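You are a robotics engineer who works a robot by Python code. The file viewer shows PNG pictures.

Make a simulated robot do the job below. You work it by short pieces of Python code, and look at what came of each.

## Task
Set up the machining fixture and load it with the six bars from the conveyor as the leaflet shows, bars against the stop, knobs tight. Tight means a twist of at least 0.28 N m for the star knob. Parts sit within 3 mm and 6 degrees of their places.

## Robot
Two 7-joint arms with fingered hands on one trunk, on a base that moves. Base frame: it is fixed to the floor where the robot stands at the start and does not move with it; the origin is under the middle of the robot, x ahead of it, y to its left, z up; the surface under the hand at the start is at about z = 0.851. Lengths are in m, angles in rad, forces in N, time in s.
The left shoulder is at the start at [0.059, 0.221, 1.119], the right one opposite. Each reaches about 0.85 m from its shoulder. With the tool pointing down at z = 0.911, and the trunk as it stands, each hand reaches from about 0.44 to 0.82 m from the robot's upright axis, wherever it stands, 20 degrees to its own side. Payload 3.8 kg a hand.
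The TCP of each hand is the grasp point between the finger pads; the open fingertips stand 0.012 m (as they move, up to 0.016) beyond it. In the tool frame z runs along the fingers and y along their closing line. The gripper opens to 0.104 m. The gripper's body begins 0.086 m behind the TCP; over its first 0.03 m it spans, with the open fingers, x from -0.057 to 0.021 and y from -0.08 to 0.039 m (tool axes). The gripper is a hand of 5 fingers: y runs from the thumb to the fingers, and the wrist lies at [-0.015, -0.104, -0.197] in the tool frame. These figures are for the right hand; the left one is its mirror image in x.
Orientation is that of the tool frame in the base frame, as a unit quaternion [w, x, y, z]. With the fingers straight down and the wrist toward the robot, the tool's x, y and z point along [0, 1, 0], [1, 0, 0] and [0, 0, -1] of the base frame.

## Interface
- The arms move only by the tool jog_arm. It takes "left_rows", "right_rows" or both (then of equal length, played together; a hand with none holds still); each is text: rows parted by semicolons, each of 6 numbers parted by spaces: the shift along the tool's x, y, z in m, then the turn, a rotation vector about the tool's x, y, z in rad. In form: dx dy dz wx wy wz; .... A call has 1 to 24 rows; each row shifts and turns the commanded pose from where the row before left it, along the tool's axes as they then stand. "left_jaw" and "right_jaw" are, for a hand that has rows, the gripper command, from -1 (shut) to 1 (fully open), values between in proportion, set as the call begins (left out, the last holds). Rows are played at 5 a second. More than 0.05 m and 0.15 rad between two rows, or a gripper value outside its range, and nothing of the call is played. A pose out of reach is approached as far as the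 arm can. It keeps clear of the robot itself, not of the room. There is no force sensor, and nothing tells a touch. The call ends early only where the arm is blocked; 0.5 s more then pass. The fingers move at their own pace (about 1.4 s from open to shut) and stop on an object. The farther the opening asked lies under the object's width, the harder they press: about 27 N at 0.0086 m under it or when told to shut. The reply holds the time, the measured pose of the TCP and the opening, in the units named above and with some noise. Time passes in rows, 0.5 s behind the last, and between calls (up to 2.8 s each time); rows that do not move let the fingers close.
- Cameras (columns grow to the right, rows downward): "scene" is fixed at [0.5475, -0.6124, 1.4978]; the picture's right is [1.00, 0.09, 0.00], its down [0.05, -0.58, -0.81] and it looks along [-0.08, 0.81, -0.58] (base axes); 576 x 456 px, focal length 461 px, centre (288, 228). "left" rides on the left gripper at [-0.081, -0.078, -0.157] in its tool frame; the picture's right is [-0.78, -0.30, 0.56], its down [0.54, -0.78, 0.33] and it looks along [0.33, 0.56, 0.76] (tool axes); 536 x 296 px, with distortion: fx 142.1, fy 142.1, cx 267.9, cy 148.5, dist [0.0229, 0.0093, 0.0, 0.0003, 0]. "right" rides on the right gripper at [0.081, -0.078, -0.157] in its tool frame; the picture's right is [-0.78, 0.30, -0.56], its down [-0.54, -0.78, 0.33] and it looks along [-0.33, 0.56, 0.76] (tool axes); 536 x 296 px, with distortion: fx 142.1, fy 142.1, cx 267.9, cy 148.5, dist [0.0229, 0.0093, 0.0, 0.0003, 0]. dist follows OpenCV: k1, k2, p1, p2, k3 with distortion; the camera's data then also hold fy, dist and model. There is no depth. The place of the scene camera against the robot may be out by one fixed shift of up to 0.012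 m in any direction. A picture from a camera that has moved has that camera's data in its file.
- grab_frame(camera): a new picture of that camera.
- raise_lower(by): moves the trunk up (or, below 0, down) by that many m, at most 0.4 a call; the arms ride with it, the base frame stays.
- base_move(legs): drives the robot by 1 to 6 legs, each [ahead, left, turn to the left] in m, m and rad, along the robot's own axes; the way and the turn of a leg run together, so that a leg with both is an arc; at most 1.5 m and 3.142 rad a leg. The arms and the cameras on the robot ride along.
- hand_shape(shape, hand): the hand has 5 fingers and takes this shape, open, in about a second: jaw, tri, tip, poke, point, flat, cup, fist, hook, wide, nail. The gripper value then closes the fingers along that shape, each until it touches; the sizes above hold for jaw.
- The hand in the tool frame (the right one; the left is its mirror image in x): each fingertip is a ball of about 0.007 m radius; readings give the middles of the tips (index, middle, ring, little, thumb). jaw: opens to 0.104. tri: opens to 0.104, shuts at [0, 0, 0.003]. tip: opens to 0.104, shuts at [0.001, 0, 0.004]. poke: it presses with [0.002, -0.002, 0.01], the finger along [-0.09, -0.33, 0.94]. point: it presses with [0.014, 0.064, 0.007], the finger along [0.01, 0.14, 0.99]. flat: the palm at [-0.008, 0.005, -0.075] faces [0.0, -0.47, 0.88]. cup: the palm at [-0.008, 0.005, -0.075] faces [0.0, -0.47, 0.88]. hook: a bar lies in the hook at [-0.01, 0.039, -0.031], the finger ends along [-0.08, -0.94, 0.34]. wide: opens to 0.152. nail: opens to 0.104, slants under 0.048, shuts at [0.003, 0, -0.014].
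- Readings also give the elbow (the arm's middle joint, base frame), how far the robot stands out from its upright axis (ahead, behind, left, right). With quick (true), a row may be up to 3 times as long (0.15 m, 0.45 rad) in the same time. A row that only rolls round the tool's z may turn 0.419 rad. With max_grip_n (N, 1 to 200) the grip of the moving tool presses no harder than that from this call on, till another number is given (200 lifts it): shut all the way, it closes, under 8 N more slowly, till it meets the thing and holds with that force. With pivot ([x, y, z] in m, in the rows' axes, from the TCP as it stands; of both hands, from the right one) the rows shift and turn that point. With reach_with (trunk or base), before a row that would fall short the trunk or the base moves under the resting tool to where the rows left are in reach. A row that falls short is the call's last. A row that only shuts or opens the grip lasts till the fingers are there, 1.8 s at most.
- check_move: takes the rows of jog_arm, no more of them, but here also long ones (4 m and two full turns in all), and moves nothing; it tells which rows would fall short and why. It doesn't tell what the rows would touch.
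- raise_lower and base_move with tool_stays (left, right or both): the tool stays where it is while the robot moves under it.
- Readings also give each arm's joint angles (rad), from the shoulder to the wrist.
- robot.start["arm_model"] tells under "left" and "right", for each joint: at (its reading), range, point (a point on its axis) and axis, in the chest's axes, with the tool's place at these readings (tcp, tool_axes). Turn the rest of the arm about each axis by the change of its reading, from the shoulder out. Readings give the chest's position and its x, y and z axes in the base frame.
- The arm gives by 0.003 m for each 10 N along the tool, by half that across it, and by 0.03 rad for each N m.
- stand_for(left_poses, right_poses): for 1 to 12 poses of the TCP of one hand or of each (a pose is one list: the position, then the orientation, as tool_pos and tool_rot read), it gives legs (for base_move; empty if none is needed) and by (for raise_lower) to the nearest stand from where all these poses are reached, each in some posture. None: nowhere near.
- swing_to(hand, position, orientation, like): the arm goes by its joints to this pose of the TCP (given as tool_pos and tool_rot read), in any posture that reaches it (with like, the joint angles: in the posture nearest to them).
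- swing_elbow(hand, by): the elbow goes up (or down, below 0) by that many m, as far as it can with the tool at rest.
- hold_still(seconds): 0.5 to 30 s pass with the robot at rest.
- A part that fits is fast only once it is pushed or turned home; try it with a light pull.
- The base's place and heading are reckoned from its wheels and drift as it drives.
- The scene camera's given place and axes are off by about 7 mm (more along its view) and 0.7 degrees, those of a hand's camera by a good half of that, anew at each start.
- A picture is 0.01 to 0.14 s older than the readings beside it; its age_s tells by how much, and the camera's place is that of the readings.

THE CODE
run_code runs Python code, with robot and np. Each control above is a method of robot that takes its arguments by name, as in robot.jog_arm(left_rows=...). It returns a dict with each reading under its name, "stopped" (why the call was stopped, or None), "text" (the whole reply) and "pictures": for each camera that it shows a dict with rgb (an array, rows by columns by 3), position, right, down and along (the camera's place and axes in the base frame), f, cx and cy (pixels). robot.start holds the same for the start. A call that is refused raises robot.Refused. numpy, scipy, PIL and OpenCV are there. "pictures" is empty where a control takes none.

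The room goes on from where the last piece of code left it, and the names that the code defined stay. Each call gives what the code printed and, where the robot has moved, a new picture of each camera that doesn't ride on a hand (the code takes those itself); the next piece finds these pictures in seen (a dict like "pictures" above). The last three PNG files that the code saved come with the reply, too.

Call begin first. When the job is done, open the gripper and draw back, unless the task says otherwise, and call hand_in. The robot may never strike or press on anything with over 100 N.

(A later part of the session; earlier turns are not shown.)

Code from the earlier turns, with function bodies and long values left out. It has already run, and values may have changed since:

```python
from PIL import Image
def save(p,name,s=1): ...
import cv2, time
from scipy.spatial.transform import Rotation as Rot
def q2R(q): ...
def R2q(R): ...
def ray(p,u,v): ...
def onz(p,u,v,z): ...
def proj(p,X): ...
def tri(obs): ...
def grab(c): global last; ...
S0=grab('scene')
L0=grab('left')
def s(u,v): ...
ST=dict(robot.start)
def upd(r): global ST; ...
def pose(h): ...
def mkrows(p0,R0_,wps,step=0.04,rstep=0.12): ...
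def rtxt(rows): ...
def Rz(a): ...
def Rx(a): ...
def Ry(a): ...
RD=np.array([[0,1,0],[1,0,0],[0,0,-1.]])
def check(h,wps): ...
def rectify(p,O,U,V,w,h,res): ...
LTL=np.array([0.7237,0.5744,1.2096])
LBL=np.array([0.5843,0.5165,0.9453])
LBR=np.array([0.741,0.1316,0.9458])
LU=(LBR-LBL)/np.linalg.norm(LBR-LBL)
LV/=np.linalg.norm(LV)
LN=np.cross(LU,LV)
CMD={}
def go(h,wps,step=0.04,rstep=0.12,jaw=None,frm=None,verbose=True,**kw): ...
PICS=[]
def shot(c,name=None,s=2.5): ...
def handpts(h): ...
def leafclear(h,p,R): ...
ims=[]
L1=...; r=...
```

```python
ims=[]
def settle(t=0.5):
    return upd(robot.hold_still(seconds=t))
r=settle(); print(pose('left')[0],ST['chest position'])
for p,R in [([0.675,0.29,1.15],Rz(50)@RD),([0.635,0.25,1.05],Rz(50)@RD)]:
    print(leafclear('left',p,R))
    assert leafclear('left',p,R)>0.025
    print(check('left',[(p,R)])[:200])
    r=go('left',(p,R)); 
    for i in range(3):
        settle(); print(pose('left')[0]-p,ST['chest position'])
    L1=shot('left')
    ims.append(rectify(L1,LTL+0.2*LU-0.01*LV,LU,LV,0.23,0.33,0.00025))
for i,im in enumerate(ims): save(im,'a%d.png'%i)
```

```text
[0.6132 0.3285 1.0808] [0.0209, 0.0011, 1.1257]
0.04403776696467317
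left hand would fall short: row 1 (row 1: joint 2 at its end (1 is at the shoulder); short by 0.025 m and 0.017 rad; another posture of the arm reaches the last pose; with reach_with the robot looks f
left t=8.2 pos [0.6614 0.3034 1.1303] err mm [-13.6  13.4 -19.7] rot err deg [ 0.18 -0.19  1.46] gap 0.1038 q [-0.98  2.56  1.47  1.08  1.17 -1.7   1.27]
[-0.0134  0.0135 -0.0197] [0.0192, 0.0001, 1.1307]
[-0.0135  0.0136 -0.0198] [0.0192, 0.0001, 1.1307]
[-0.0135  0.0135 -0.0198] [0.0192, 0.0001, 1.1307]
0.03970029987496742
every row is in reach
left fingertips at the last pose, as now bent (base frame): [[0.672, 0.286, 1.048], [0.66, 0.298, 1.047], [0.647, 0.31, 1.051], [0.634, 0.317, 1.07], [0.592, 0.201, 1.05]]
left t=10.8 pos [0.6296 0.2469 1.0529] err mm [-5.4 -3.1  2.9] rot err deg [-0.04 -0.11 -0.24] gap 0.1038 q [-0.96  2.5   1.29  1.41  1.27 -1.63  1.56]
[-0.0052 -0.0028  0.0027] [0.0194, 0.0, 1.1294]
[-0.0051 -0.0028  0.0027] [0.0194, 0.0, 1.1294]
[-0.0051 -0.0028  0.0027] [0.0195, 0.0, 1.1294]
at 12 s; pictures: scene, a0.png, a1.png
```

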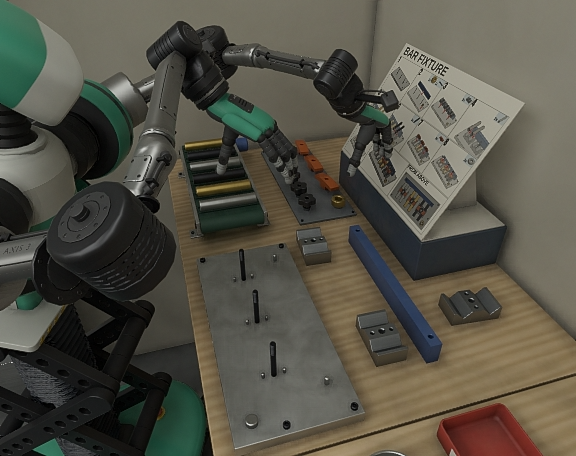

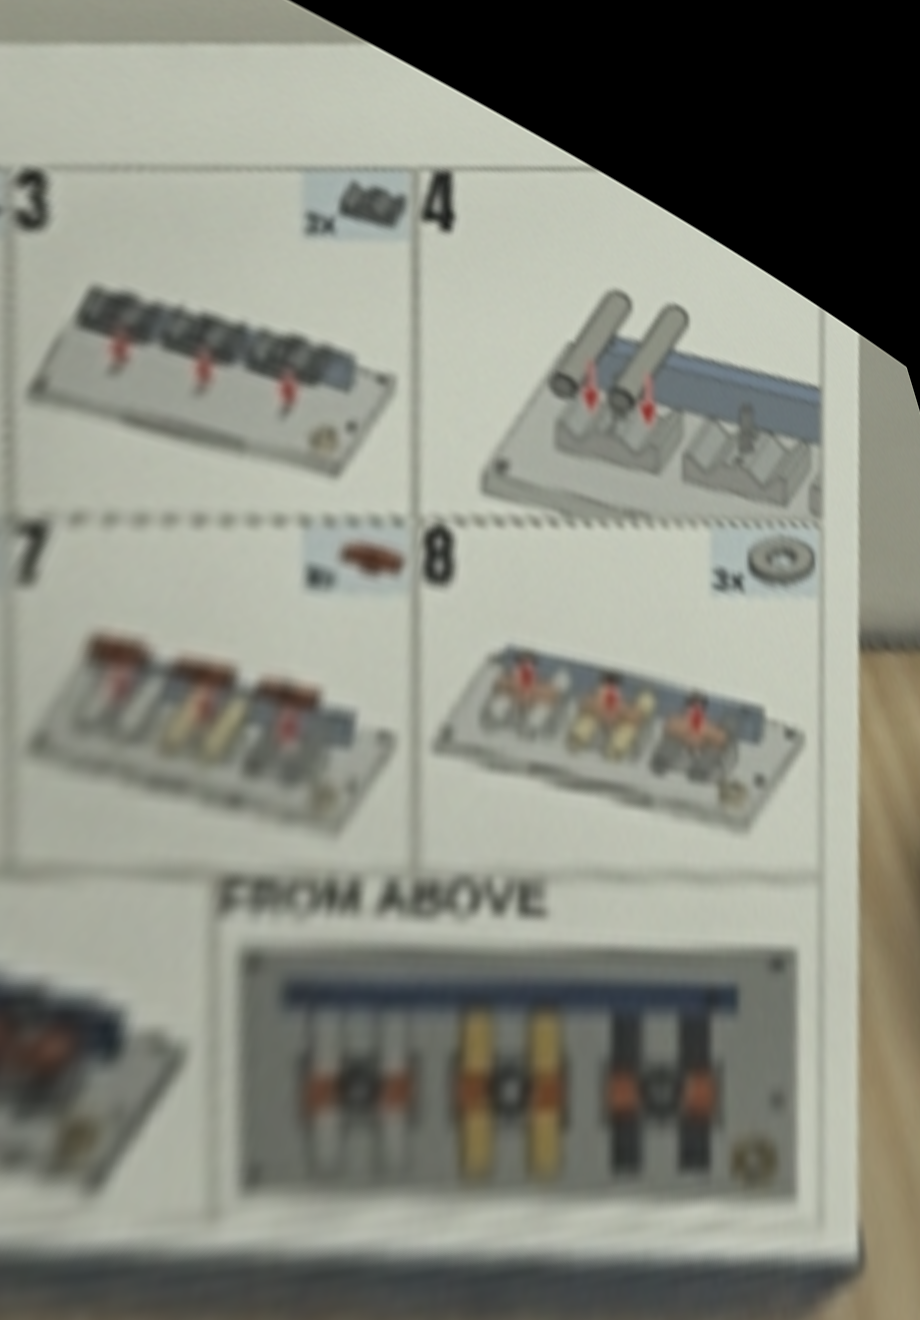

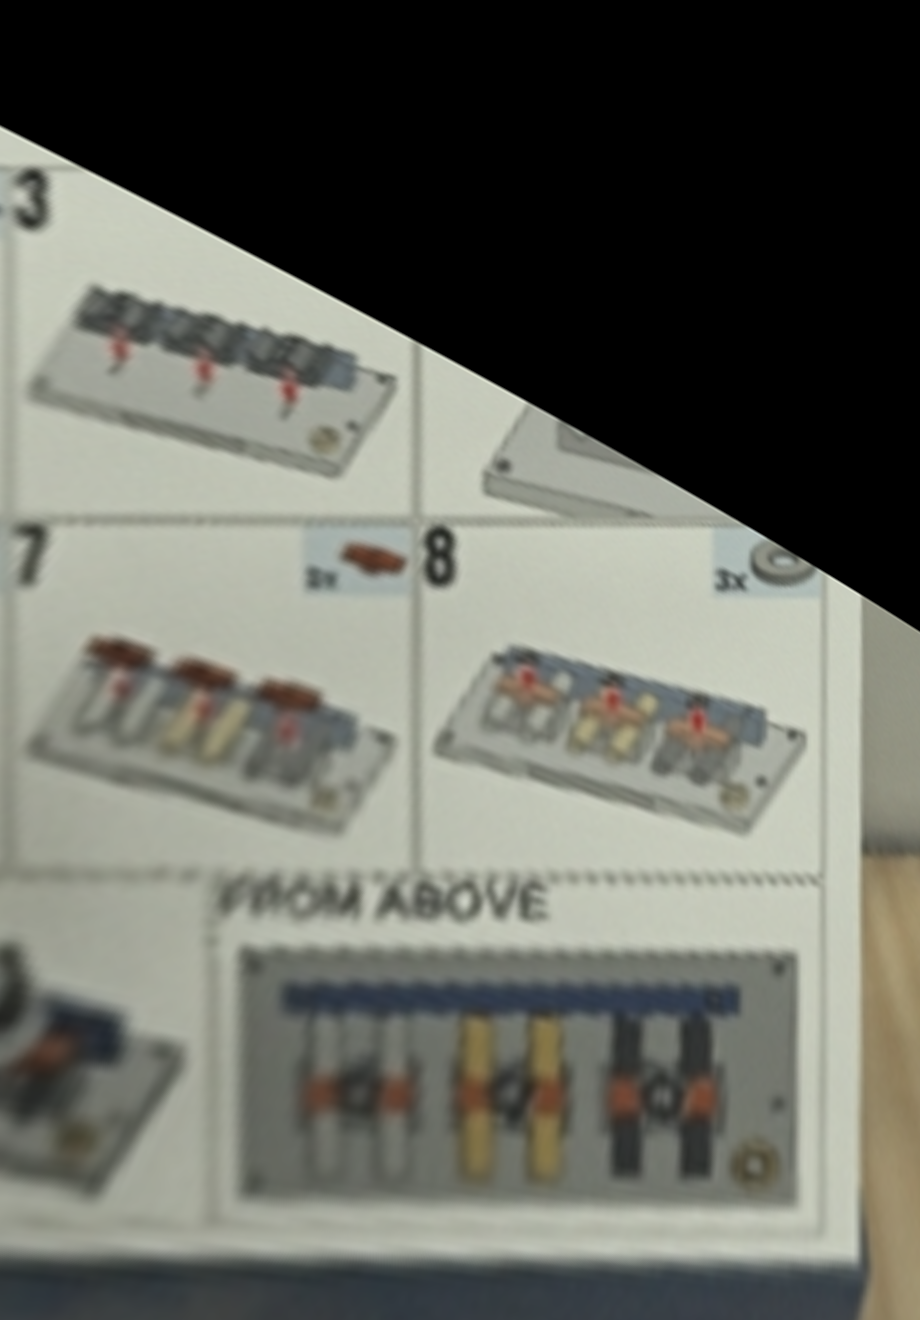

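```python
AM=robot.start['arm_model']
def fkc(h,q):
    m=AM[h]; R=np.eye(3); t=np.zeros(3); pts=[];axs=[]
    for i in range(7):
        a=np.array(m['axis'][i]);a=a/np.linalg.norm(a);c=np.array(m['point'][i])
        pts.append(R@c+t);axs.append(R@a)
        Ri=Rot.from_rotvec(a*(q[i]-m['at'][i])).as_matrix()
        t=t+R@(c-Ri@c); R=R@Ri
    T=np.array(m['tool_axes']).T
    return R@np.array(m['tcp'])+t,R@T,np.array(pts),np.array(axs)
def chest(): return np.array(ST['chest position']),np.array(ST['chest axes']).T
def fk(h,q,ch=None):
    c,C=ch or chest(); p,R,pts,axs=fkc(h,q)
    return c+C@p,C@R,pts@C.T+c,axs@C.T
for h in['left','right']:
    p,R,pts,_=fk(h,ST[h+'_joint angles']); print(p,pose(h)[0],Rot.from_matrix(R.T@pose(h)[1]).as_rotvec(),pts[3],ST[h+'_elbow'])
r=go('left',[([0.53,0.33,1.08],Rz(40)@RD),([0.47,0.52,1.02],Rz(22)@RD)])
L2=shot('left','a0.png')
r=go('left',[([0.43,0.63,1.02],Rz(22)@RD)])
L3=shot('left','a1.png')
```

```text
[0.6308 0.2465 1.053 ] [0.6299 0.2472 1.0527] [ 0.0001 -0.0003  0.001 ] [0.289  0.3734 1.2226] [0.288, 0.3741, 1.2216]
[0.4254 0.0696 1.1194] [0.425  0.0696 1.12  ] [-0.0003  0.0011  0.0003] [ 0.3366 -0.2566  1.2105] [0.334, -0.2547, 1.2131]
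left t=14.8 pos [0.4716 0.5191 1.0205] err mm [ 1.6 -0.9  0.5] rot err deg [-0.13  0.22 -0.14] gap 0.1038 q [-0.62  1.45  1.12  1.83  1.25 -1.35  0.52]
left t=16.1 pos [0.4301 0.6294 1.019 ] err mm [ 0.1 -0.6 -1. ] rot err deg [0.   0.   0.17] gap 0.1038 q [-0.59  1.34  1.18  1.59  1.29 -1.35  0.16]
at 16 s; pictures: scene, a0.png, a1.png
```

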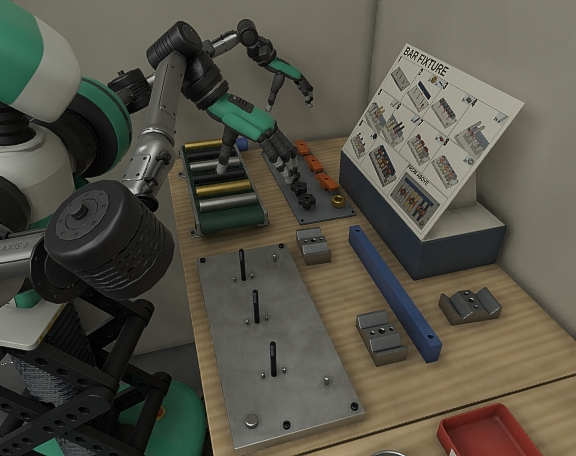

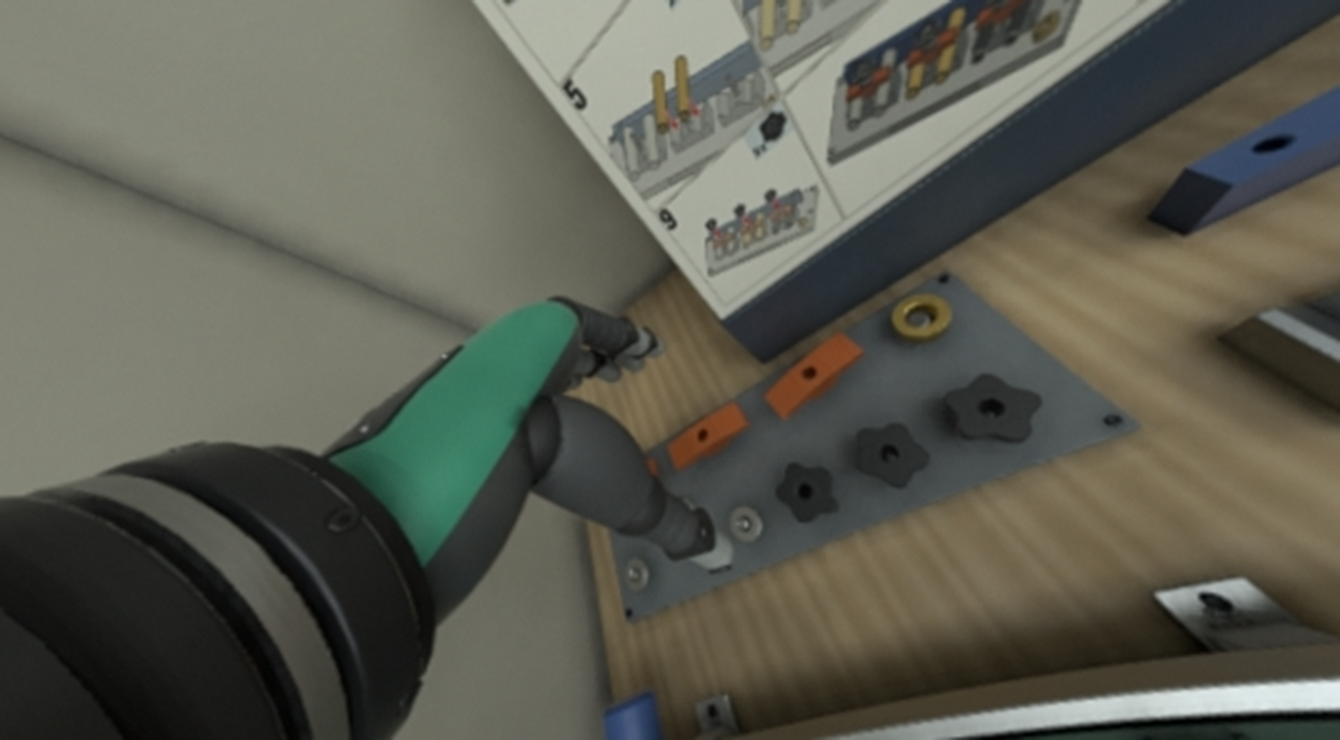

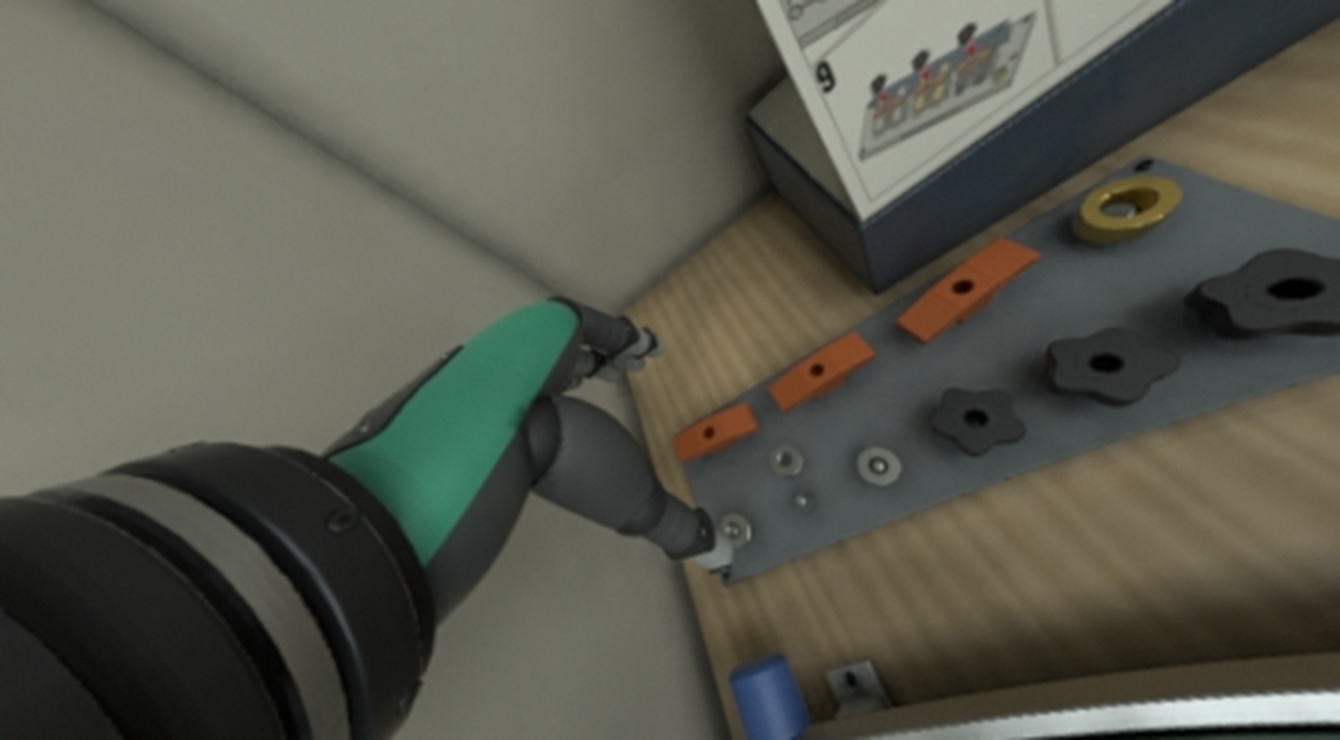

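```python
PHI=22.0
TB=Rz(PHI)
def t2b(p): return TB@np.array(p,float)
def b2t(p): return TB.T@np.array(p,float)
from PIL import ImageDraw
def ortho(p,X0,X1,Y0,Y1,z,res,grid=0.05):
    # picture: up = +X, left = +Y (table frame)
    im=rectify(p,t2b([X1,Y1,z]),t2b([0,-1,0]),t2b([-1,0,0]),Y1-Y0,X1-X0,res)
    I=Image.fromarray(im);d=ImageDraw.Draw(I)
    if grid:
        for x in np.arange(np.ceil(X0/grid)*grid,X1,grid):
            v=(X1-x)/res; d.line([(0,v),(12,v)],fill=(255,255,0)); d.text((14,v-5),'%.3f'%x,fill=(255,255,0))
            for y in np.arange(np.ceil(Y0/grid)*grid,Y1,grid):
                u=(Y1-y)/res; d.line([(u-3,v),(u+3,v)],fill=(0,255,255)); d.line([(u,v-3),(u,v+3)],fill=(0,255,255))
        for y in np.arange(np.ceil(Y0/grid)*grid,Y1,grid):
            u=(Y1-y)/res; d.line([(u,0),(u,12)],fill=(255,255,0)); d.text((u-14,14),'%.3f'%y,fill=(255,255,0))
    return np.array(I)
S1=shot('scene')
save(ortho(S1,0.25,0.95,-0.6,0.6,0.865,0.0008),'a0.png')
save(ortho(L3,0.5,0.75,0.1,0.55,0.865,0.0004),'a1.png')
```

```text
at 16 s; pictures: a0.png, a1.png
```

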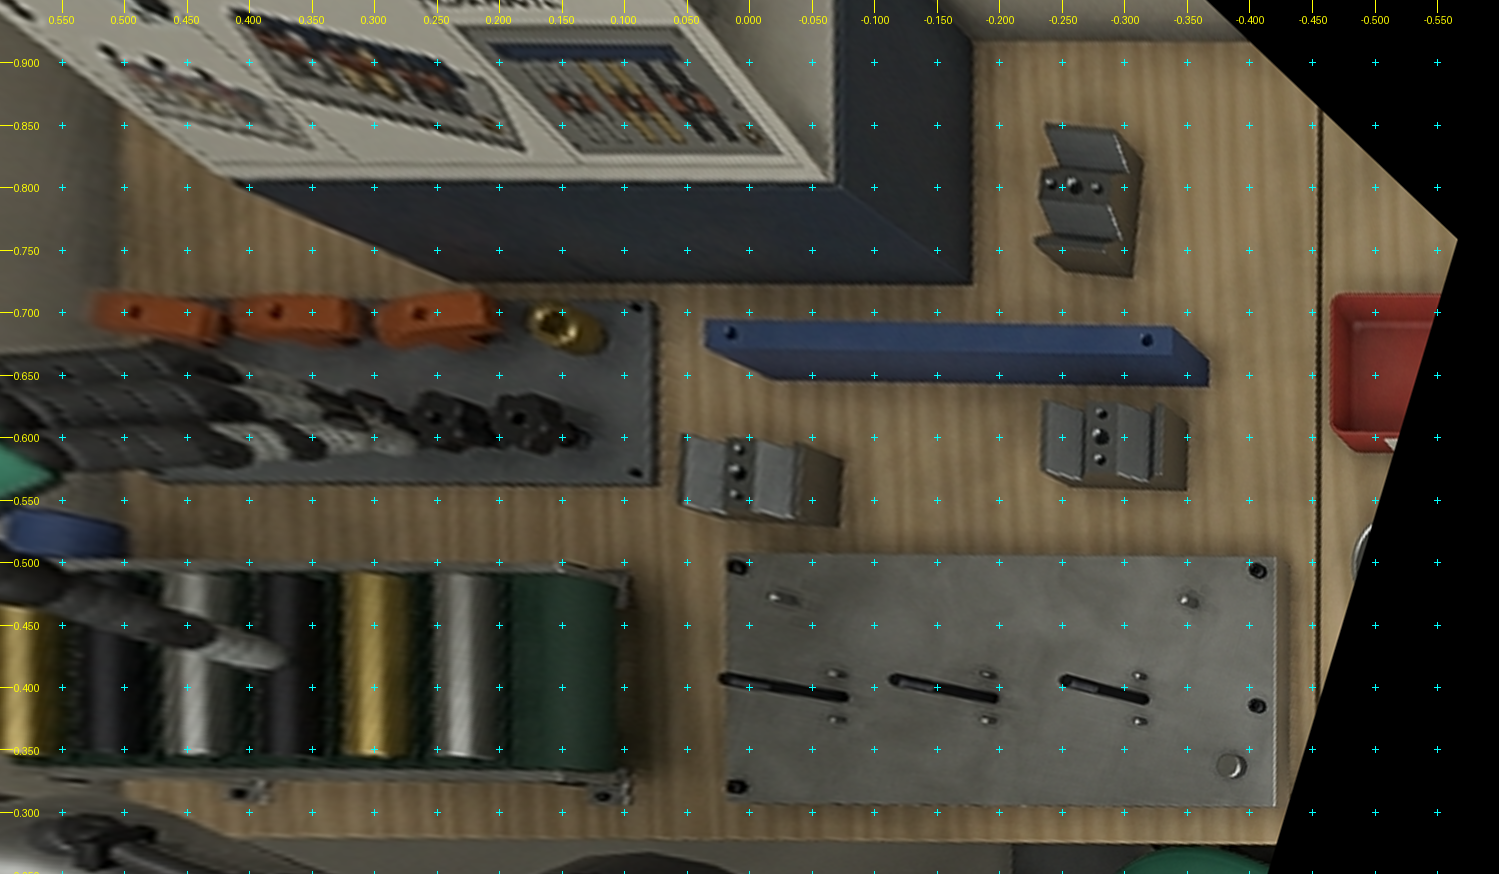

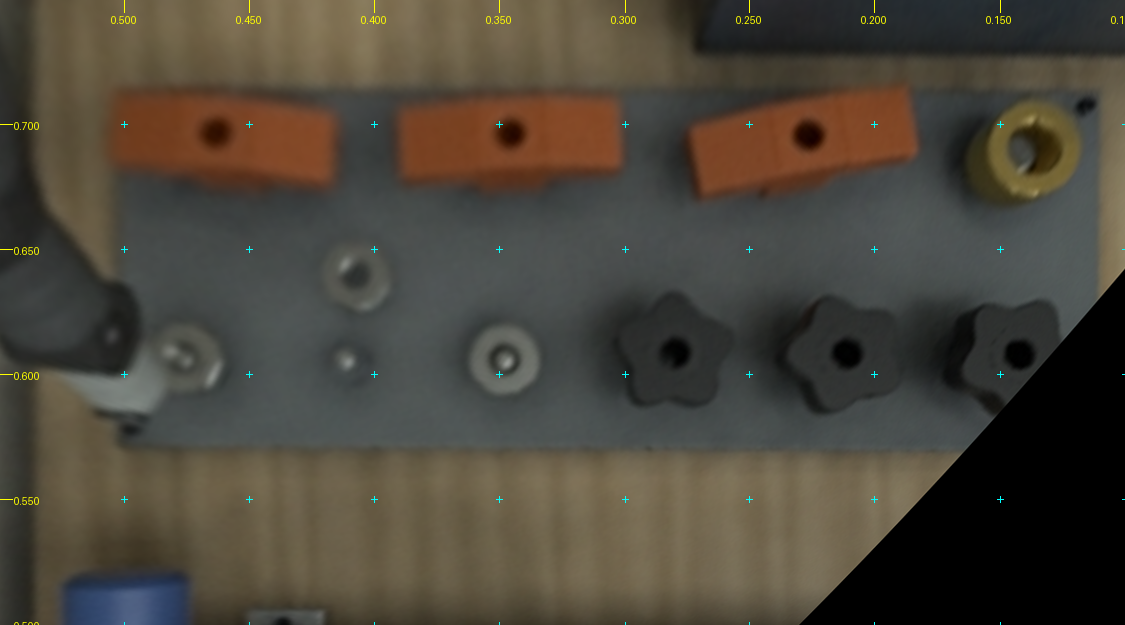

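```python
LIM=np.array(AM['left']['range'])
def ikc(h,p,R,q0,iters=60,center=0.3):
    q=np.array(q0,float); mid=LIM.mean(1); half=(LIM[:,1]-LIM[:,0])/2
    for it in range(iters):
        pc,Rc,pts,axs=fkc(h,q)
        e=np.r_[p-pc,0.3*Rot.from_matrix(R@Rc.T).as_rotvec()]
        J=np.vstack([np.cross(axs,pc-pts).T,0.3*axs.T])
        Jp=J.T@np.linalg.inv(J@J.T+1e-4*np.eye(6))
        x=(q-mid)/half
        g=-center*x**5/half if it<iters-8 else np.zeros(7)
        dq=Jp@e+(np.eye(7)-Jp@J)@g
        dq*=min(1,0.3/(np.abs(dq).max()+1e-9))
        q=np.clip(q+dq,LIM[:,0],LIM[:,1])
    pc,Rc,pts,_=fkc(h,q)
    err=np.linalg.norm(p-pc)+0.3*np.linalg.norm(Rot.from_matrix(R@Rc.T).as_rotvec())
    return q,err,np.minimum(q-LIM[:,0],LIM[:,1]-q),pts
C0=np.array(robot.start['chest axes']).T; c0=np.array([0.022,0,1.126])
def ikr(h,p,R,q0,dz=0):
    return ikc(h,C0.T@(np.array(p)-c0-[0,0,dz]),C0.T@R,q0)
qL=np.array([-0.6,1.45,1.12,1.83,1.25,-1.35,0.52])
t=time.time()
for dz in [0,0.1]:
  print('dz',dz)
  for x in [0.42,0.5,0.6,0.7,0.8]:
    for y in [0.35,0.2,0.0]:
        out=[]
        for sg in(1,-1):
            q,e,m,_=ikr('left',[x,y,0.92],RD,qL,dz); q0=q; a=0
            if e>0.002: out.append(None); continue
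            while abs(a)<200:
                q,e,m,_=ikc('left',C0.T@(np.array([x,y,0.92])-c0-[0,0,dz]),C0.T@Rz(a+sg*15)@RD,q,iters=20)
                if e>0.002: break
                a+=sg*15
            out.append(a)
        print(x,y,out,q0.round(2))
print(time.time()-t)
print(np.array(AM['left']['point']))
```

```text
dz 0
0.42 0.35 [135, -195] [-0.36  1.15  0.67  2.36  1.07 -1.32  0.51]
0.42 0.2 [90, -210] [-0.38  1.98  0.52  2.5   1.05 -1.04  1.4 ]
0.42 0.0 [None, None] [-1.05  2.57  1.27  2.24  1.09 -1.4   1.83]
0.5 0.35 [150, -180] [-0.27  1.66  0.4   2.09  1.22 -0.96  0.69]
0.5 0.2 [75, -150] [-0.58  2.16  0.67  2.2   1.14 -0.91  1.33]
0.5 0.0 [None, None] [-1.1   2.57  1.27  1.98  1.09 -1.3   1.62]
0.6 0.35 [90, -75] [-0.63  2.12  0.56  1.68  1.53 -0.66  0.64]
0.6 0.2 [45, -90] [-0.81  2.35  0.82  1.79  1.3  -0.82  1.12]
0.6 0.0 [None, None] [-1.15  2.57  1.31  1.62  1.12 -1.19  1.37]
0.7 0.35 [45, -30] [-0.98  2.39  0.81  1.15  1.85 -0.67  0.32]
0.7 0.2 [0, -30] [-1.05  2.56  0.99  1.27  1.51 -0.79  0.79]
0.7 0.0 [None, None] [-1.15  2.57  1.28  1.24  1.23 -1.05  1.14]
0.8 0.35 [None, None] [-1.15  2.57  1.44  0.03  2.14 -1.06 -0.68]
0.8 0.2 [None, None] [-1.15  2.57  1.12  0.57  1.81 -0.82  0.35]
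0.8 0.0 [None, None] [-1.15  2.57  1.23  0.87  1.4  -0.94  0.93]
dz 0.1
0.42 0.35 [75, -210] [-0.4   1.02  0.42  2.3   0.81 -1.12  0.47]
0.42 0.2 [75, -180] [-0.71  2.12  0.44  2.43  0.62 -0.93  1.73]
0.42 0.0 [None, None] [-1.15  2.57  1.09  2.2   0.81 -1.34  1.97]
0.5 0.35 [135, -120] [-0.47  1.87  0.21  2.03  0.97 -0.6   1.02]
0.5 0.2 [60, -30] [-0.83  2.25  0.59  2.15  0.79 -0.8   1.62]
0.5 0.0 [None, None] [-1.15  2.57  1.1   1.95  0.87 -1.18  1.79]
0.6 0.35 [90, -45] [-0.83  2.21  0.47  1.63  1.32 -0.42  0.89]
0.6 0.2 [30, -45] [-1.    2.42  0.74  1.74  1.04 -0.68  1.36]
0.6 0.0 [None, None] [-1.15  2.57  1.1   1.61  0.99 -1.01  1.56]
0.7 0.35 [None, None] [-1.15  2.45  0.73  1.08  1.88 -0.46  0.35]
0.7 0.2 [None, None] [-1.15  2.57  0.88  1.22  1.41 -0.61  0.93]
0.7 0.0 [None, None] [-1.15  2.57  1.1   1.25  1.15 -0.87  1.32]
0.8 0.35 [None, None] [-1.15  2.57  0.93  0.29  2.38 -0.68 -0.22]
0.8 0.2 [None, None] [-1.15  2.57  0.94  0.6   1.93 -0.61  0.4 ]
0.8 0.0 [None, None] [-1.15  2.57  1.07  0.9   1.35 -0.77  1.09]
11.418893098831177
[[ 0.0397  0.1519  0.0002]
 [ 0.0397  0.2209  0.0003]
 [ 0.0433  0.308  -0.0088]
 [ 0.0612  0.5137 -0.0019]
 [ 0.0967  0.5305  0.0998]
 [ 0.1653  0.5039  0.3104]
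 [ 0.2055  0.5039  0.2728]]
at 16 s; pictures: none, as the robot has not moved
```

```python
print(np.array(AM['right']['range'])-LIM)
qR=np.array(ST['right_joint angles'])
def yawrange(h,p,q0,dz,R0_=RD):
    out=[]
    for sg in(1,-1):
        q,e,m,_=ikr(h,p,R0_,q0,dz); qq=q; a=0
        if e>0.002: return None,qq
        while abs(a)<200:
            q,e,m,_=ikc(h,C0.T@(np.array(p)-c0-[0,0,dz]),C0.T@Rz(a+sg*15)@R0_,q,iters=20)
            if e>0.002: break
            a+=sg*15
        out.append(a)
    return out,qq
for dz in [0,-0.1]:
  print('dz',dz)
  for x in [0.42,0.5,0.6,0.7,0.78]:
    for y in [-0.35,-0.2,0.0,0.15]:
        print(x,y,*[np.round(v,2) if v is not None else None for v in yawrange('right',[x,y,0.92],qR,dz)])
```

```text
[[0. 0.]
 [0. 0.]
 [0. 0.]
 [0. 0.]
 [0. 0.]
 [0. 0.]
 [0. 0.]]
dz 0
0.42 -0.35 [ 15 -75] [ 1.3   1.83 -1.18  2.36 -1.92  0.93 -2.44]
0.42 -0.2 [  30 -210] [ 1.58  1.36 -1.41  2.5  -2.19  1.34 -1.94]
0.42 0.0 [  60 -210] [ 2.06  0.49 -1.84  2.23 -2.07  1.43 -1.33]
0.42 0.15 [ 75 -60] [ 2.07 -0.04 -1.81  1.78 -1.93  1.43 -1.26]
0.5 -0.35 [  15 -210] [ 1.45  1.53 -1.27  2.09 -1.96  1.04 -2.49]
0.5 -0.2 [  30 -210] [ 1.67  1.18 -1.5   2.2  -2.16  1.27 -2.03]
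0.5 0.0 [  60 -210] [ 1.96  0.49 -1.79  1.97 -2.09  1.35 -1.56]
0.5 0.15 [ 60 -45] [ 1.97 -0.03 -1.79  1.53 -1.99  1.37 -1.49]
0.6 -0.35 [  15 -135] [ 1.64  1.22 -1.45  1.69 -1.92  1.03 -2.59]
0.6 -0.2 [  30 -120] [ 1.75  0.95 -1.58  1.79 -2.08  1.15 -2.18]
0.6 0.0 [ 45 -90] [ 1.89  0.38 -1.75  1.57 -2.06  1.23 -1.82]
0.6 0.15 [ 45 -30] [ 1.86 -0.12 -1.74  1.09 -2.01  1.25 -1.82]
0.7 -0.35 [  0 -90] [ 1.72  0.87 -1.54  1.15 -1.79  0.96 -2.8 ]
0.7 -0.2 [ 15 -75] [ 1.78  0.66 -1.64  1.27 -1.94  1.02 -2.41]
0.7 0.0 [ 30 -45] [ 1.82  0.16 -1.71  1.   -1.96  1.09 -2.16]
0.7 0.15 None [ 1.73 -0.4  -1.64  0.05 -1.93  1.05 -2.41]
0.78 -0.35 None [ 1.72  0.32 -1.47  0.17 -1.56  0.93 -3.  ]
0.78 -0.2 [  0 -30] [ 1.74  0.27 -1.57  0.52 -1.76  0.95 -2.82]
0.78 0.0 None [ 1.73 -0.23 -1.65  0.17 -1.79  0.95 -2.64]
0.78 0.15 None [ 1.69 -0.4  -1.58  0.03 -2.01  0.99 -2.45]
dz -0.1
0.42 -0.35 [ 15 -45] [ 1.5   1.78 -1.01  2.3  -1.66  1.23 -2.55]
0.42 -0.2 [  30 -210] [ 1.86  1.31 -1.32  2.43 -1.85  1.51 -2.03]
0.42 0.0 [  60 -210] [ 2.24  0.53 -1.68  2.18 -1.78  1.49 -1.48]
0.42 0.15 [ 75 -60] [ 2.27 -0.   -1.69  1.73 -1.71  1.47 -1.4 ]
0.5 -0.35 [  15 -120] [ 1.64  1.48 -1.17  2.04 -1.78  1.29 -2.57]
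0.5 -0.2 [  30 -135] [ 1.91  1.14 -1.44  2.15 -1.91  1.42 -2.12]
0.5 0.0 [  45 -105] [ 2.15  0.49 -1.69  1.92 -1.85  1.43 -1.68]
0.5 0.15 [ 60 -45] [ 2.16 -0.02 -1.7   1.48 -1.79  1.43 -1.61]
0.6 -0.35 [   0 -120] [ 1.82  1.18 -1.39  1.64 -1.81  1.24 -2.67]
0.6 -0.2 [  30 -105] [ 1.93  0.92 -1.53  1.74 -1.91  1.3  -2.28]
0.6 0.0 [ 45 -75] [ 2.05  0.37 -1.68  1.52 -1.88  1.33 -1.94]
0.6 0.15 [ 45 -15] [ 2.04 -0.14 -1.68  1.02 -1.85  1.34 -1.93]
0.7 -0.35 [  0 -75] [ 1.88  0.83 -1.5   1.08 -1.74  1.15 -2.87]
0.7 -0.2 [ 15 -75] [ 1.93  0.63 -1.58  1.21 -1.83  1.18 -2.51]
0.7 0.0 [ 30 -30] [ 1.96  0.13 -1.65  0.93 -1.84  1.22 -2.28]
0.7 0.15 None [ 1.91 -0.4  -1.54  0.03 -1.89  1.18 -2.48]
0.78 -0.35 None [ 1.89  0.27 -1.42  0.08 -1.62  1.09 -3.  ]
0.78 -0.2 [  0 -15] [ 1.89  0.14 -1.5   0.28 -1.72  1.1  -2.98]
0.78 0.0 None [ 1.88 -0.26 -1.51  0.12 -1.84  1.1  -2.71]
0.78 0.15 None [ 1.85 -0.4  -1.5   0.03 -1.99  1.12 -2.51]
at 16 s; pictures: none, as the robot has not moved
```

```python
for uv in [(335,885),(487,858)]: print('floor line',b2t(onz(S0,*s(*uv),0.0)))
# wall corner line from scene and left camera
for p,uvs in [(S0,[(943,0),(921,280)]),(L0,[(0,255),(420,372)]),(L3,[(95,0),(550,295)])]:
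    o,d1=ray(p,*s(*uvs[0])); o,d2=ray(p,*s(*uvs[1]))
    o=b2t(o); 
    for d in(d1,d2):
        d=b2t(d); print(o,[ (X,round((o+d*(X-o[0])/d[0])[1],3)) for X in (0.93,0.95,1.0)])
print(b2t(ST['left_elbow']),b2t(ST['right_elbow']),b2t(pose('left')[0]))
for uv in [(485,965),(515,1030),(510,1130)]: print('base rim',b2t(onz(S0,*s(*uv),0.2)))
```

```text
floor line [ 0.0302  0.5684 -0.    ]
floor line [0.2725 0.5537 0.    ]
[ 0.2782 -0.7729  1.4978] [(0.93, np.float64(0.527)), (0.95, np.float64(0.567)), (1.0, np.float64(0.666))]
[ 0.2782 -0.7729  1.4978] [(0.93, np.float64(0.508)), (0.95, np.float64(0.547)), (1.0, np.float64(0.646))]
[0.3976 0.2793 1.3634] [(0.93, np.float64(0.551)), (0.95, np.float64(0.561)), (1.0, np.float64(0.586))]
[0.3976 0.2793 1.3634] [(0.93, np.float64(0.549)), (0.95, np.float64(0.559)), (1.0, np.float64(0.584))]
[0.5574 0.3415 1.178 ] [(0.93, np.float64(0.551)), (0.95, np.float64(0.562)), (1.0, np.float64(0.59))]
[0.5574 0.3415 1.178 ] [(0.93, np.float64(0.56)), (0.95, np.float64(0.572)), (1.0, np.float64(0.601))]
[0.2283 0.4607 1.0908] [ 0.2152 -0.364   1.212 ] [0.6346 0.4225 1.019 ]
base rim [0.2477 0.1984 0.2   ]
base rim [0.2714 0.0936 0.2   ]
base rim [ 0.247  -0.0316  0.2   ]
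at 16 s; pictures: none, as the robot has not moved
```

```python
def armrep(h):
    p,R,pts,_=fk(h,ST[h+'_joint angles'])
    print(h,'elbow',b2t(pts[3]).round(3),'wrist',b2t(pts[5]).round(3),'tcp',b2t(p).round(3))
r=go('left',[([0.45,0.55,1.08],Rz(22)@RD)]); armrep('left')
r=go('left',[([0.46,0.45,1.12],Rz(22)@RD)]); armrep('left')
r=go('left',[([0.46,0.37,1.12],Rz(22)@RD)]); armrep('left'); armrep('right')
print(ST['stands out'])
def P(p,yaw): return list(map(float,t2b(p)))+R2q(Rz(PHI+yaw)@RD)
for ps in [[P([0.775,-0.285,0.88],-90)],[P([0.775,-0.285,0.88],90)],[P([0.685,0.145,0.88],30)]]:
    r=robot.stand_for(right_poses=ps); print(r['text'])
```

```text
left t=17.1 pos [0.4486 0.5491 1.0797] err mm [-1.4 -0.9 -0.3] rot err deg [ 0.09 -0.06  0.17] gap 0.1038 q [-0.51  1.46  1.22  1.74  1.3  -1.52  0.39]
left elbow [0.252 0.453 1.11 ] wrist [0.518 0.355 1.278] tcp [0.622 0.341 1.081]
left t=18.2 pos [0.458  0.4509 1.117 ] err mm [-2.   0.9 -3. ] rot err deg [ 0.25 -0.03  0.17] gap 0.1038 q [-0.45  1.6   1.2   1.9   1.35 -1.62  0.67]
left elbow [0.274 0.442 1.143] wrist [0.488 0.261 1.316] tcp [0.593 0.247 1.119]
left t=19.4 pos [0.4618 0.3686 1.1211] err mm [ 1.8 -1.4  1.1] rot err deg [-0.22 -0.13 -0.4 ] gap 0.1038 q [-0.46  1.73  1.21  2.02  1.41 -1.63  0.91]
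left elbow [0.294 0.426 1.17 ] wrist [0.462 0.185 1.319] tcp [0.567 0.169 1.122]
right elbow [ 0.218 -0.362  1.207] wrist [ 0.318 -0.069  1.317] tcp [ 0.42  -0.093  1.12 ]
[0.532, 0.322, 0.573, 0.315]
legs: [[0.075, 0.075, 0.0], [0.0, 0.0, 1.047]]
by: 0.0
legs: [[0.15, 0.0, 0.0], [0.0, 0.0, 1.047]]
by: 0.0
legs: [[0.075, 0.225, 0.0]]
by: 0.0
at 19 s; pictures: scene
```

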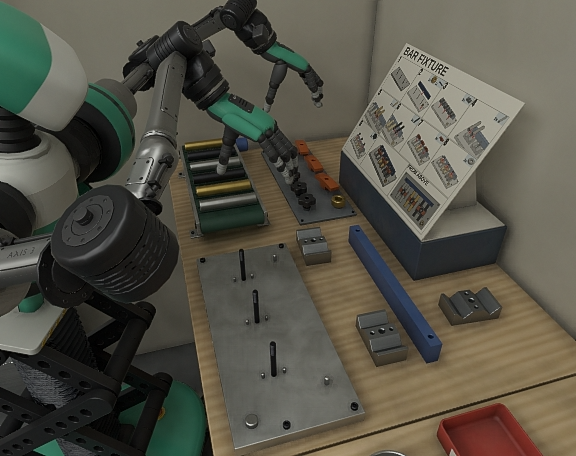

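```python
def basepose():
    x,y,th=ST['robot x, y, heading']; p=b2t([x,y,0]); return np.array([p[0],p[1],np.degrees(th)-PHI])
def base_to(X,Y,hd,**kw):
    x,y,th=ST['robot x, y, heading']; d=t2b([X,Y,0])-[x,y,0]; d=Rz(-np.degrees(th))@d
    dth=np.radians(hd+PHI)-th
    legs=[]
    if np.hypot(d[0],d[1])>0.003: legs.append([float(d[0]),float(d[1]),0.0])
    if abs(dth)>0.005: legs.append([0.0,0.0,float(dth)])
    r=upd(robot.base_move(legs=legs,**kw)); CMD.clear(); print('base',basepose(),'t',ST['clock']); return r
r=base_to(-0.10,-0.17,0); print(r['text'])
armrep('left');armrep('right')
save(shot('right'),'a0.png',2);save(shot('left'),'a1.png',2)
```

```text
base [-0.0945 -0.1686  0.6891] t 22.4
clock: 22.4
left_tool_pos: [0.2592, 0.3242, 1.1207]
left_tool_rot: [0.002, 0.388, 0.921, -0.002]
left_finger_gap: 0.1038
left_shape: jaw
left_fingertips: [[-0.0063, 0.0581, 0.0036], [0.0109, 0.0592, 0.0038], [0.0277, 0.0595, -0.0003], [0.043, 0.0571, -0.0198], [0.0006, -0.0586, 0.0018]]
left_joint angles: [-0.463, 1.728, 1.21, 2.021, 1.414, -1.632, 0.908]
left_elbow: [-0.1167, 0.3154, 1.1704]
right_tool_pos: [0.3412, 0.0351, 1.1193]
right_tool_rot: [0.0, 0.554, 0.832, -0.002]
right_finger_gap: 0.1035
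right_shape: jaw
right_fingertips: [[0.0051, 0.0581, 0.0026], [-0.011, 0.0595, 0.004], [-0.0277, 0.0591, -0.0002], [-0.0429, 0.0567, -0.0193], [-0.0004, -0.0592, 0.0022]]
right_joint angles: [2.026, 0.209, -1.223, 1.817, -1.871, 1.902, -1.649]
right_elbow: [0.3852, -0.2989, 1.2073]
trunk travel left (down, up): [-0.198, 0.259]
robot x, y, heading: [-0.0245, -0.1917, 0.396]
stands out: [0.532, 0.38, 0.573, 0.338]
chest position: [-0.0051, -0.1848, 1.1237]
chest axes: [[0.9082, 0.3799, -0.1756], [-0.3859, 0.9225, 0.0002], [0.1621, 0.0676, 0.9845]]
left elbow [0.011 0.337 1.17 ] wrist [0.259 0.18  1.319] tcp [0.362 0.205 1.121]
right elbow [ 0.246 -0.42   1.207] wrist [ 0.224 -0.111  1.317] tcp [ 0.328 -0.094  1.12 ]
at 22 s; pictures: scene, a0.png, a1.png
```

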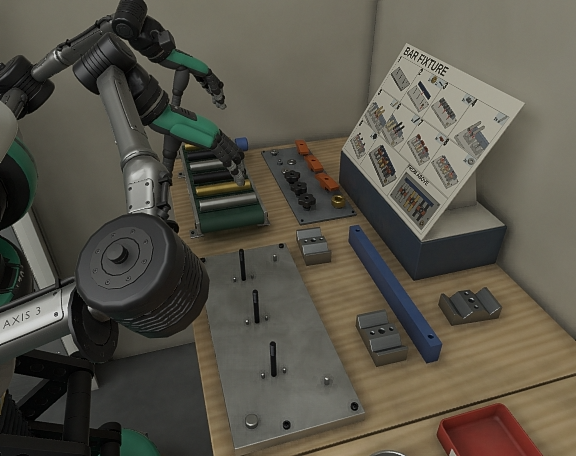

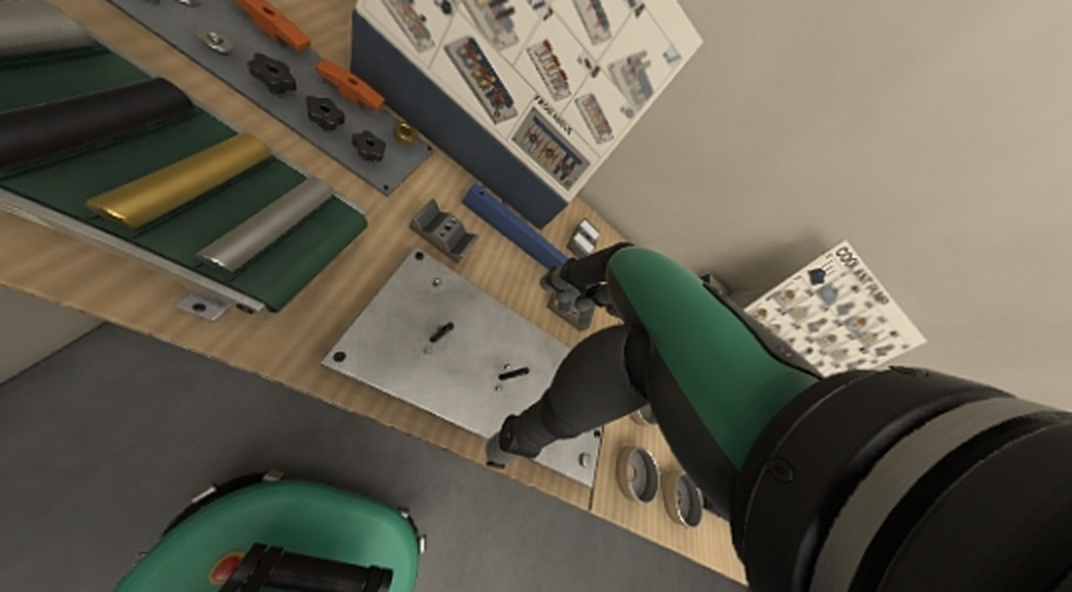

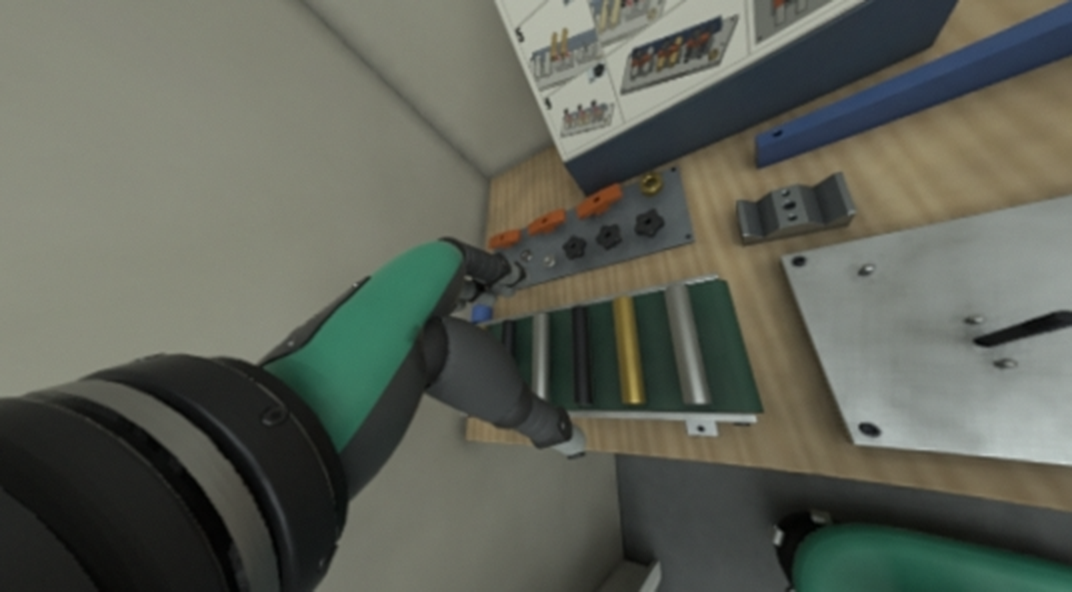

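```python
TB=Rz(PHI); Tb=np.zeros(3)
def t2b(p): return TB@np.array(p,float)+Tb
def b2t(p): return TB.T@(np.array(p,float)-Tb)
def pose(h): return b2t(ST[h+'_tool_pos']),TB.T@q2R(ST[h+'_tool_rot'])
def basepose():
    x,y,th=ST['robot x, y, heading']; p=b2t([x,y,0]); return np.array([p[0],p[1],np.degrees(th-np.arctan2(TB[1,0],TB[0,0]))])
def camR(p): return np.array([p['right'],p['down'],p['along']],float).T
def orth(R):
    u,_,vt=np.linalg.svd(R); return u@vt
# nominal mounts from the pictures so far
MN={}
for c in['left','right']:
    Rs=[];ts=[]
    for p in PICS:
        if p['cam']==c:
            tp,tR=p['tool']; Rs.append(tR.T@camR(p)); ts.append(tR.T@(p['position']-tp))
    print(c,len(Rs),orth(np.mean(Rs,0)).T,np.mean(ts,0),np.std(ts,0))
OLD=PICS; PICS=[]
HE={'left':np.zeros(6),'right':np.zeros(6),'scene':np.zeros(6)}
def setcam(p):
    d=HE[p['cam']]; R=p['R0']@Rot.from_rotvec(d[3:]).as_matrix(); p['position']=p['p0']+p['R0']@d[:3]
    p['right'],p['down'],p['along']=R.T; return p
def shot(c,name=None,s=2,n=1):
    p=dict(grab(c)); 
    if n>1:
        ps=[p]+[grab(c) for i in range(n-1)]
        p['rgb']=np.mean([x['rgb'] for x in ps],0).round().astype(np.uint8)
        for k_ in('position','right','down','along'): p[k_]=np.mean([x[k_] for x in ps],0)
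    if c=='scene':
        p['R0']=Rz(PHI).T@orth(camR(p)); p['p0']=Rz(PHI).T@p['position']
    else:
        p['R0']=TB.T@orth(camR(p)); p['p0']=b2t(p['position']); p['tool']=pose(c); p['q']=list(ST[c+'_joint angles']); p['tips']=np.array(ST[c+'_fingertips'])
    p['cam']=c; p['id']=len(PICS); p['base']=basepose(); setcam(p); PICS.append(p)
    if name: save(p,name,s)
    return p
def ortho(p,X0,X1,Y0,Y1,z,res,grid=0.05):
    im=rectify(p,[X1,Y1,z],[0,-1,0],[-1,0,0],Y1-Y0,X1-X0,res)
    I=Image.fromarray(im);d=ImageDraw.Draw(I)
    if grid:
        for x in np.arange(np.ceil(X0/grid)*grid,X1,grid):
            v=(X1-x)/res; d.line([(0,v),(12,v)],fill=(255,255,0)); d.text((14,v-5),'%.3f'%x,fill=(255,255,0))
            for y in np.arange(np.ceil(Y0/grid)*grid,Y1,grid):
                u=(Y1-y)/res; d.line([(u-2,v),(u+2,v)],fill=(0,255,255)); d.line([(u,v-2),(u,v+2)],fill=(0,255,255))
        for y in np.arange(np.ceil(Y0/grid)*grid,Y1,grid):
            u=(Y1-y)/res; d.line([(u,0),(u,12)],fill=(255,255,0)); d.text((u-14,14),'%.3f'%y,fill=(255,255,0))
    return np.array(I)
LTL,LBL,LBR,LU,LV,LN=[Rz(PHI).T@v for v in(LTL,LBL,LBR,LU,LV,LN)]
def Y_(yaw,pitch=0,roll=0): return Rz(yaw)@Ry(-pitch)@Rx(roll)@RD   # pitch>0: fingers point forward
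a=[grab('right') for i in range(3)]; print([ (np.abs(x['rgb'].astype(int)-a[0]['rgb']).mean(),x['position'],x['along']) for x in a])
r=go('right',([0.42,-0.15,1.03],Y_(0))); settle(); print(pose('right')[0]); armrep('right')
p=shot('right','a0.png',2.5)
save(ortho(p,0.28,0.72,-0.45,0.1,0.865,0.0005),'a1.png')
```

```text
left 9 [[-0.7763 -0.2954  0.5569]
 [ 0.5345 -0.7769  0.3329]
 [ 0.3343  0.5561  0.7609]] [-0.0809 -0.0789 -0.1585] [0.0009 0.0008 0.0009]
right 1 [[-0.7776  0.2952 -0.5551]
 [-0.5339 -0.7764  0.3351]
 [-0.3321  0.5569  0.7613]] [ 0.0802 -0.0782 -0.1565] [0. 0. 0.]
[(np.float64(0.0), array([0.2385, 0.0795, 1.2759]), array([ 0.6403, -0.0942, -0.7624])), (np.float64(9.67918011294877), array([0.2385, 0.0795, 1.2759]), array([ 0.6403, -0.0942, -0.7624])), (np.float64(5.948015412800861), array([0.2385, 0.0795, 1.2759]), array([ 0.6403, -0.0942, -0.7624]))]
right t=23.8 pos [ 0.423  -0.1495  1.0291] err mm [ 3.   0.5 -0.9] rot err deg [ 0.06 -0.09  0.17] gap 0.1034 q [ 1.95  0.43 -1.47  1.81 -1.98  1.58 -1.78]
[ 0.423  -0.1497  1.029 ]
right elbow [ 0.239 -0.481  1.177] wrist [ 0.317 -0.165  1.226] tcp [ 0.422 -0.15   1.029]
at 24 s; pictures: scene, a0.png, a1.png
```

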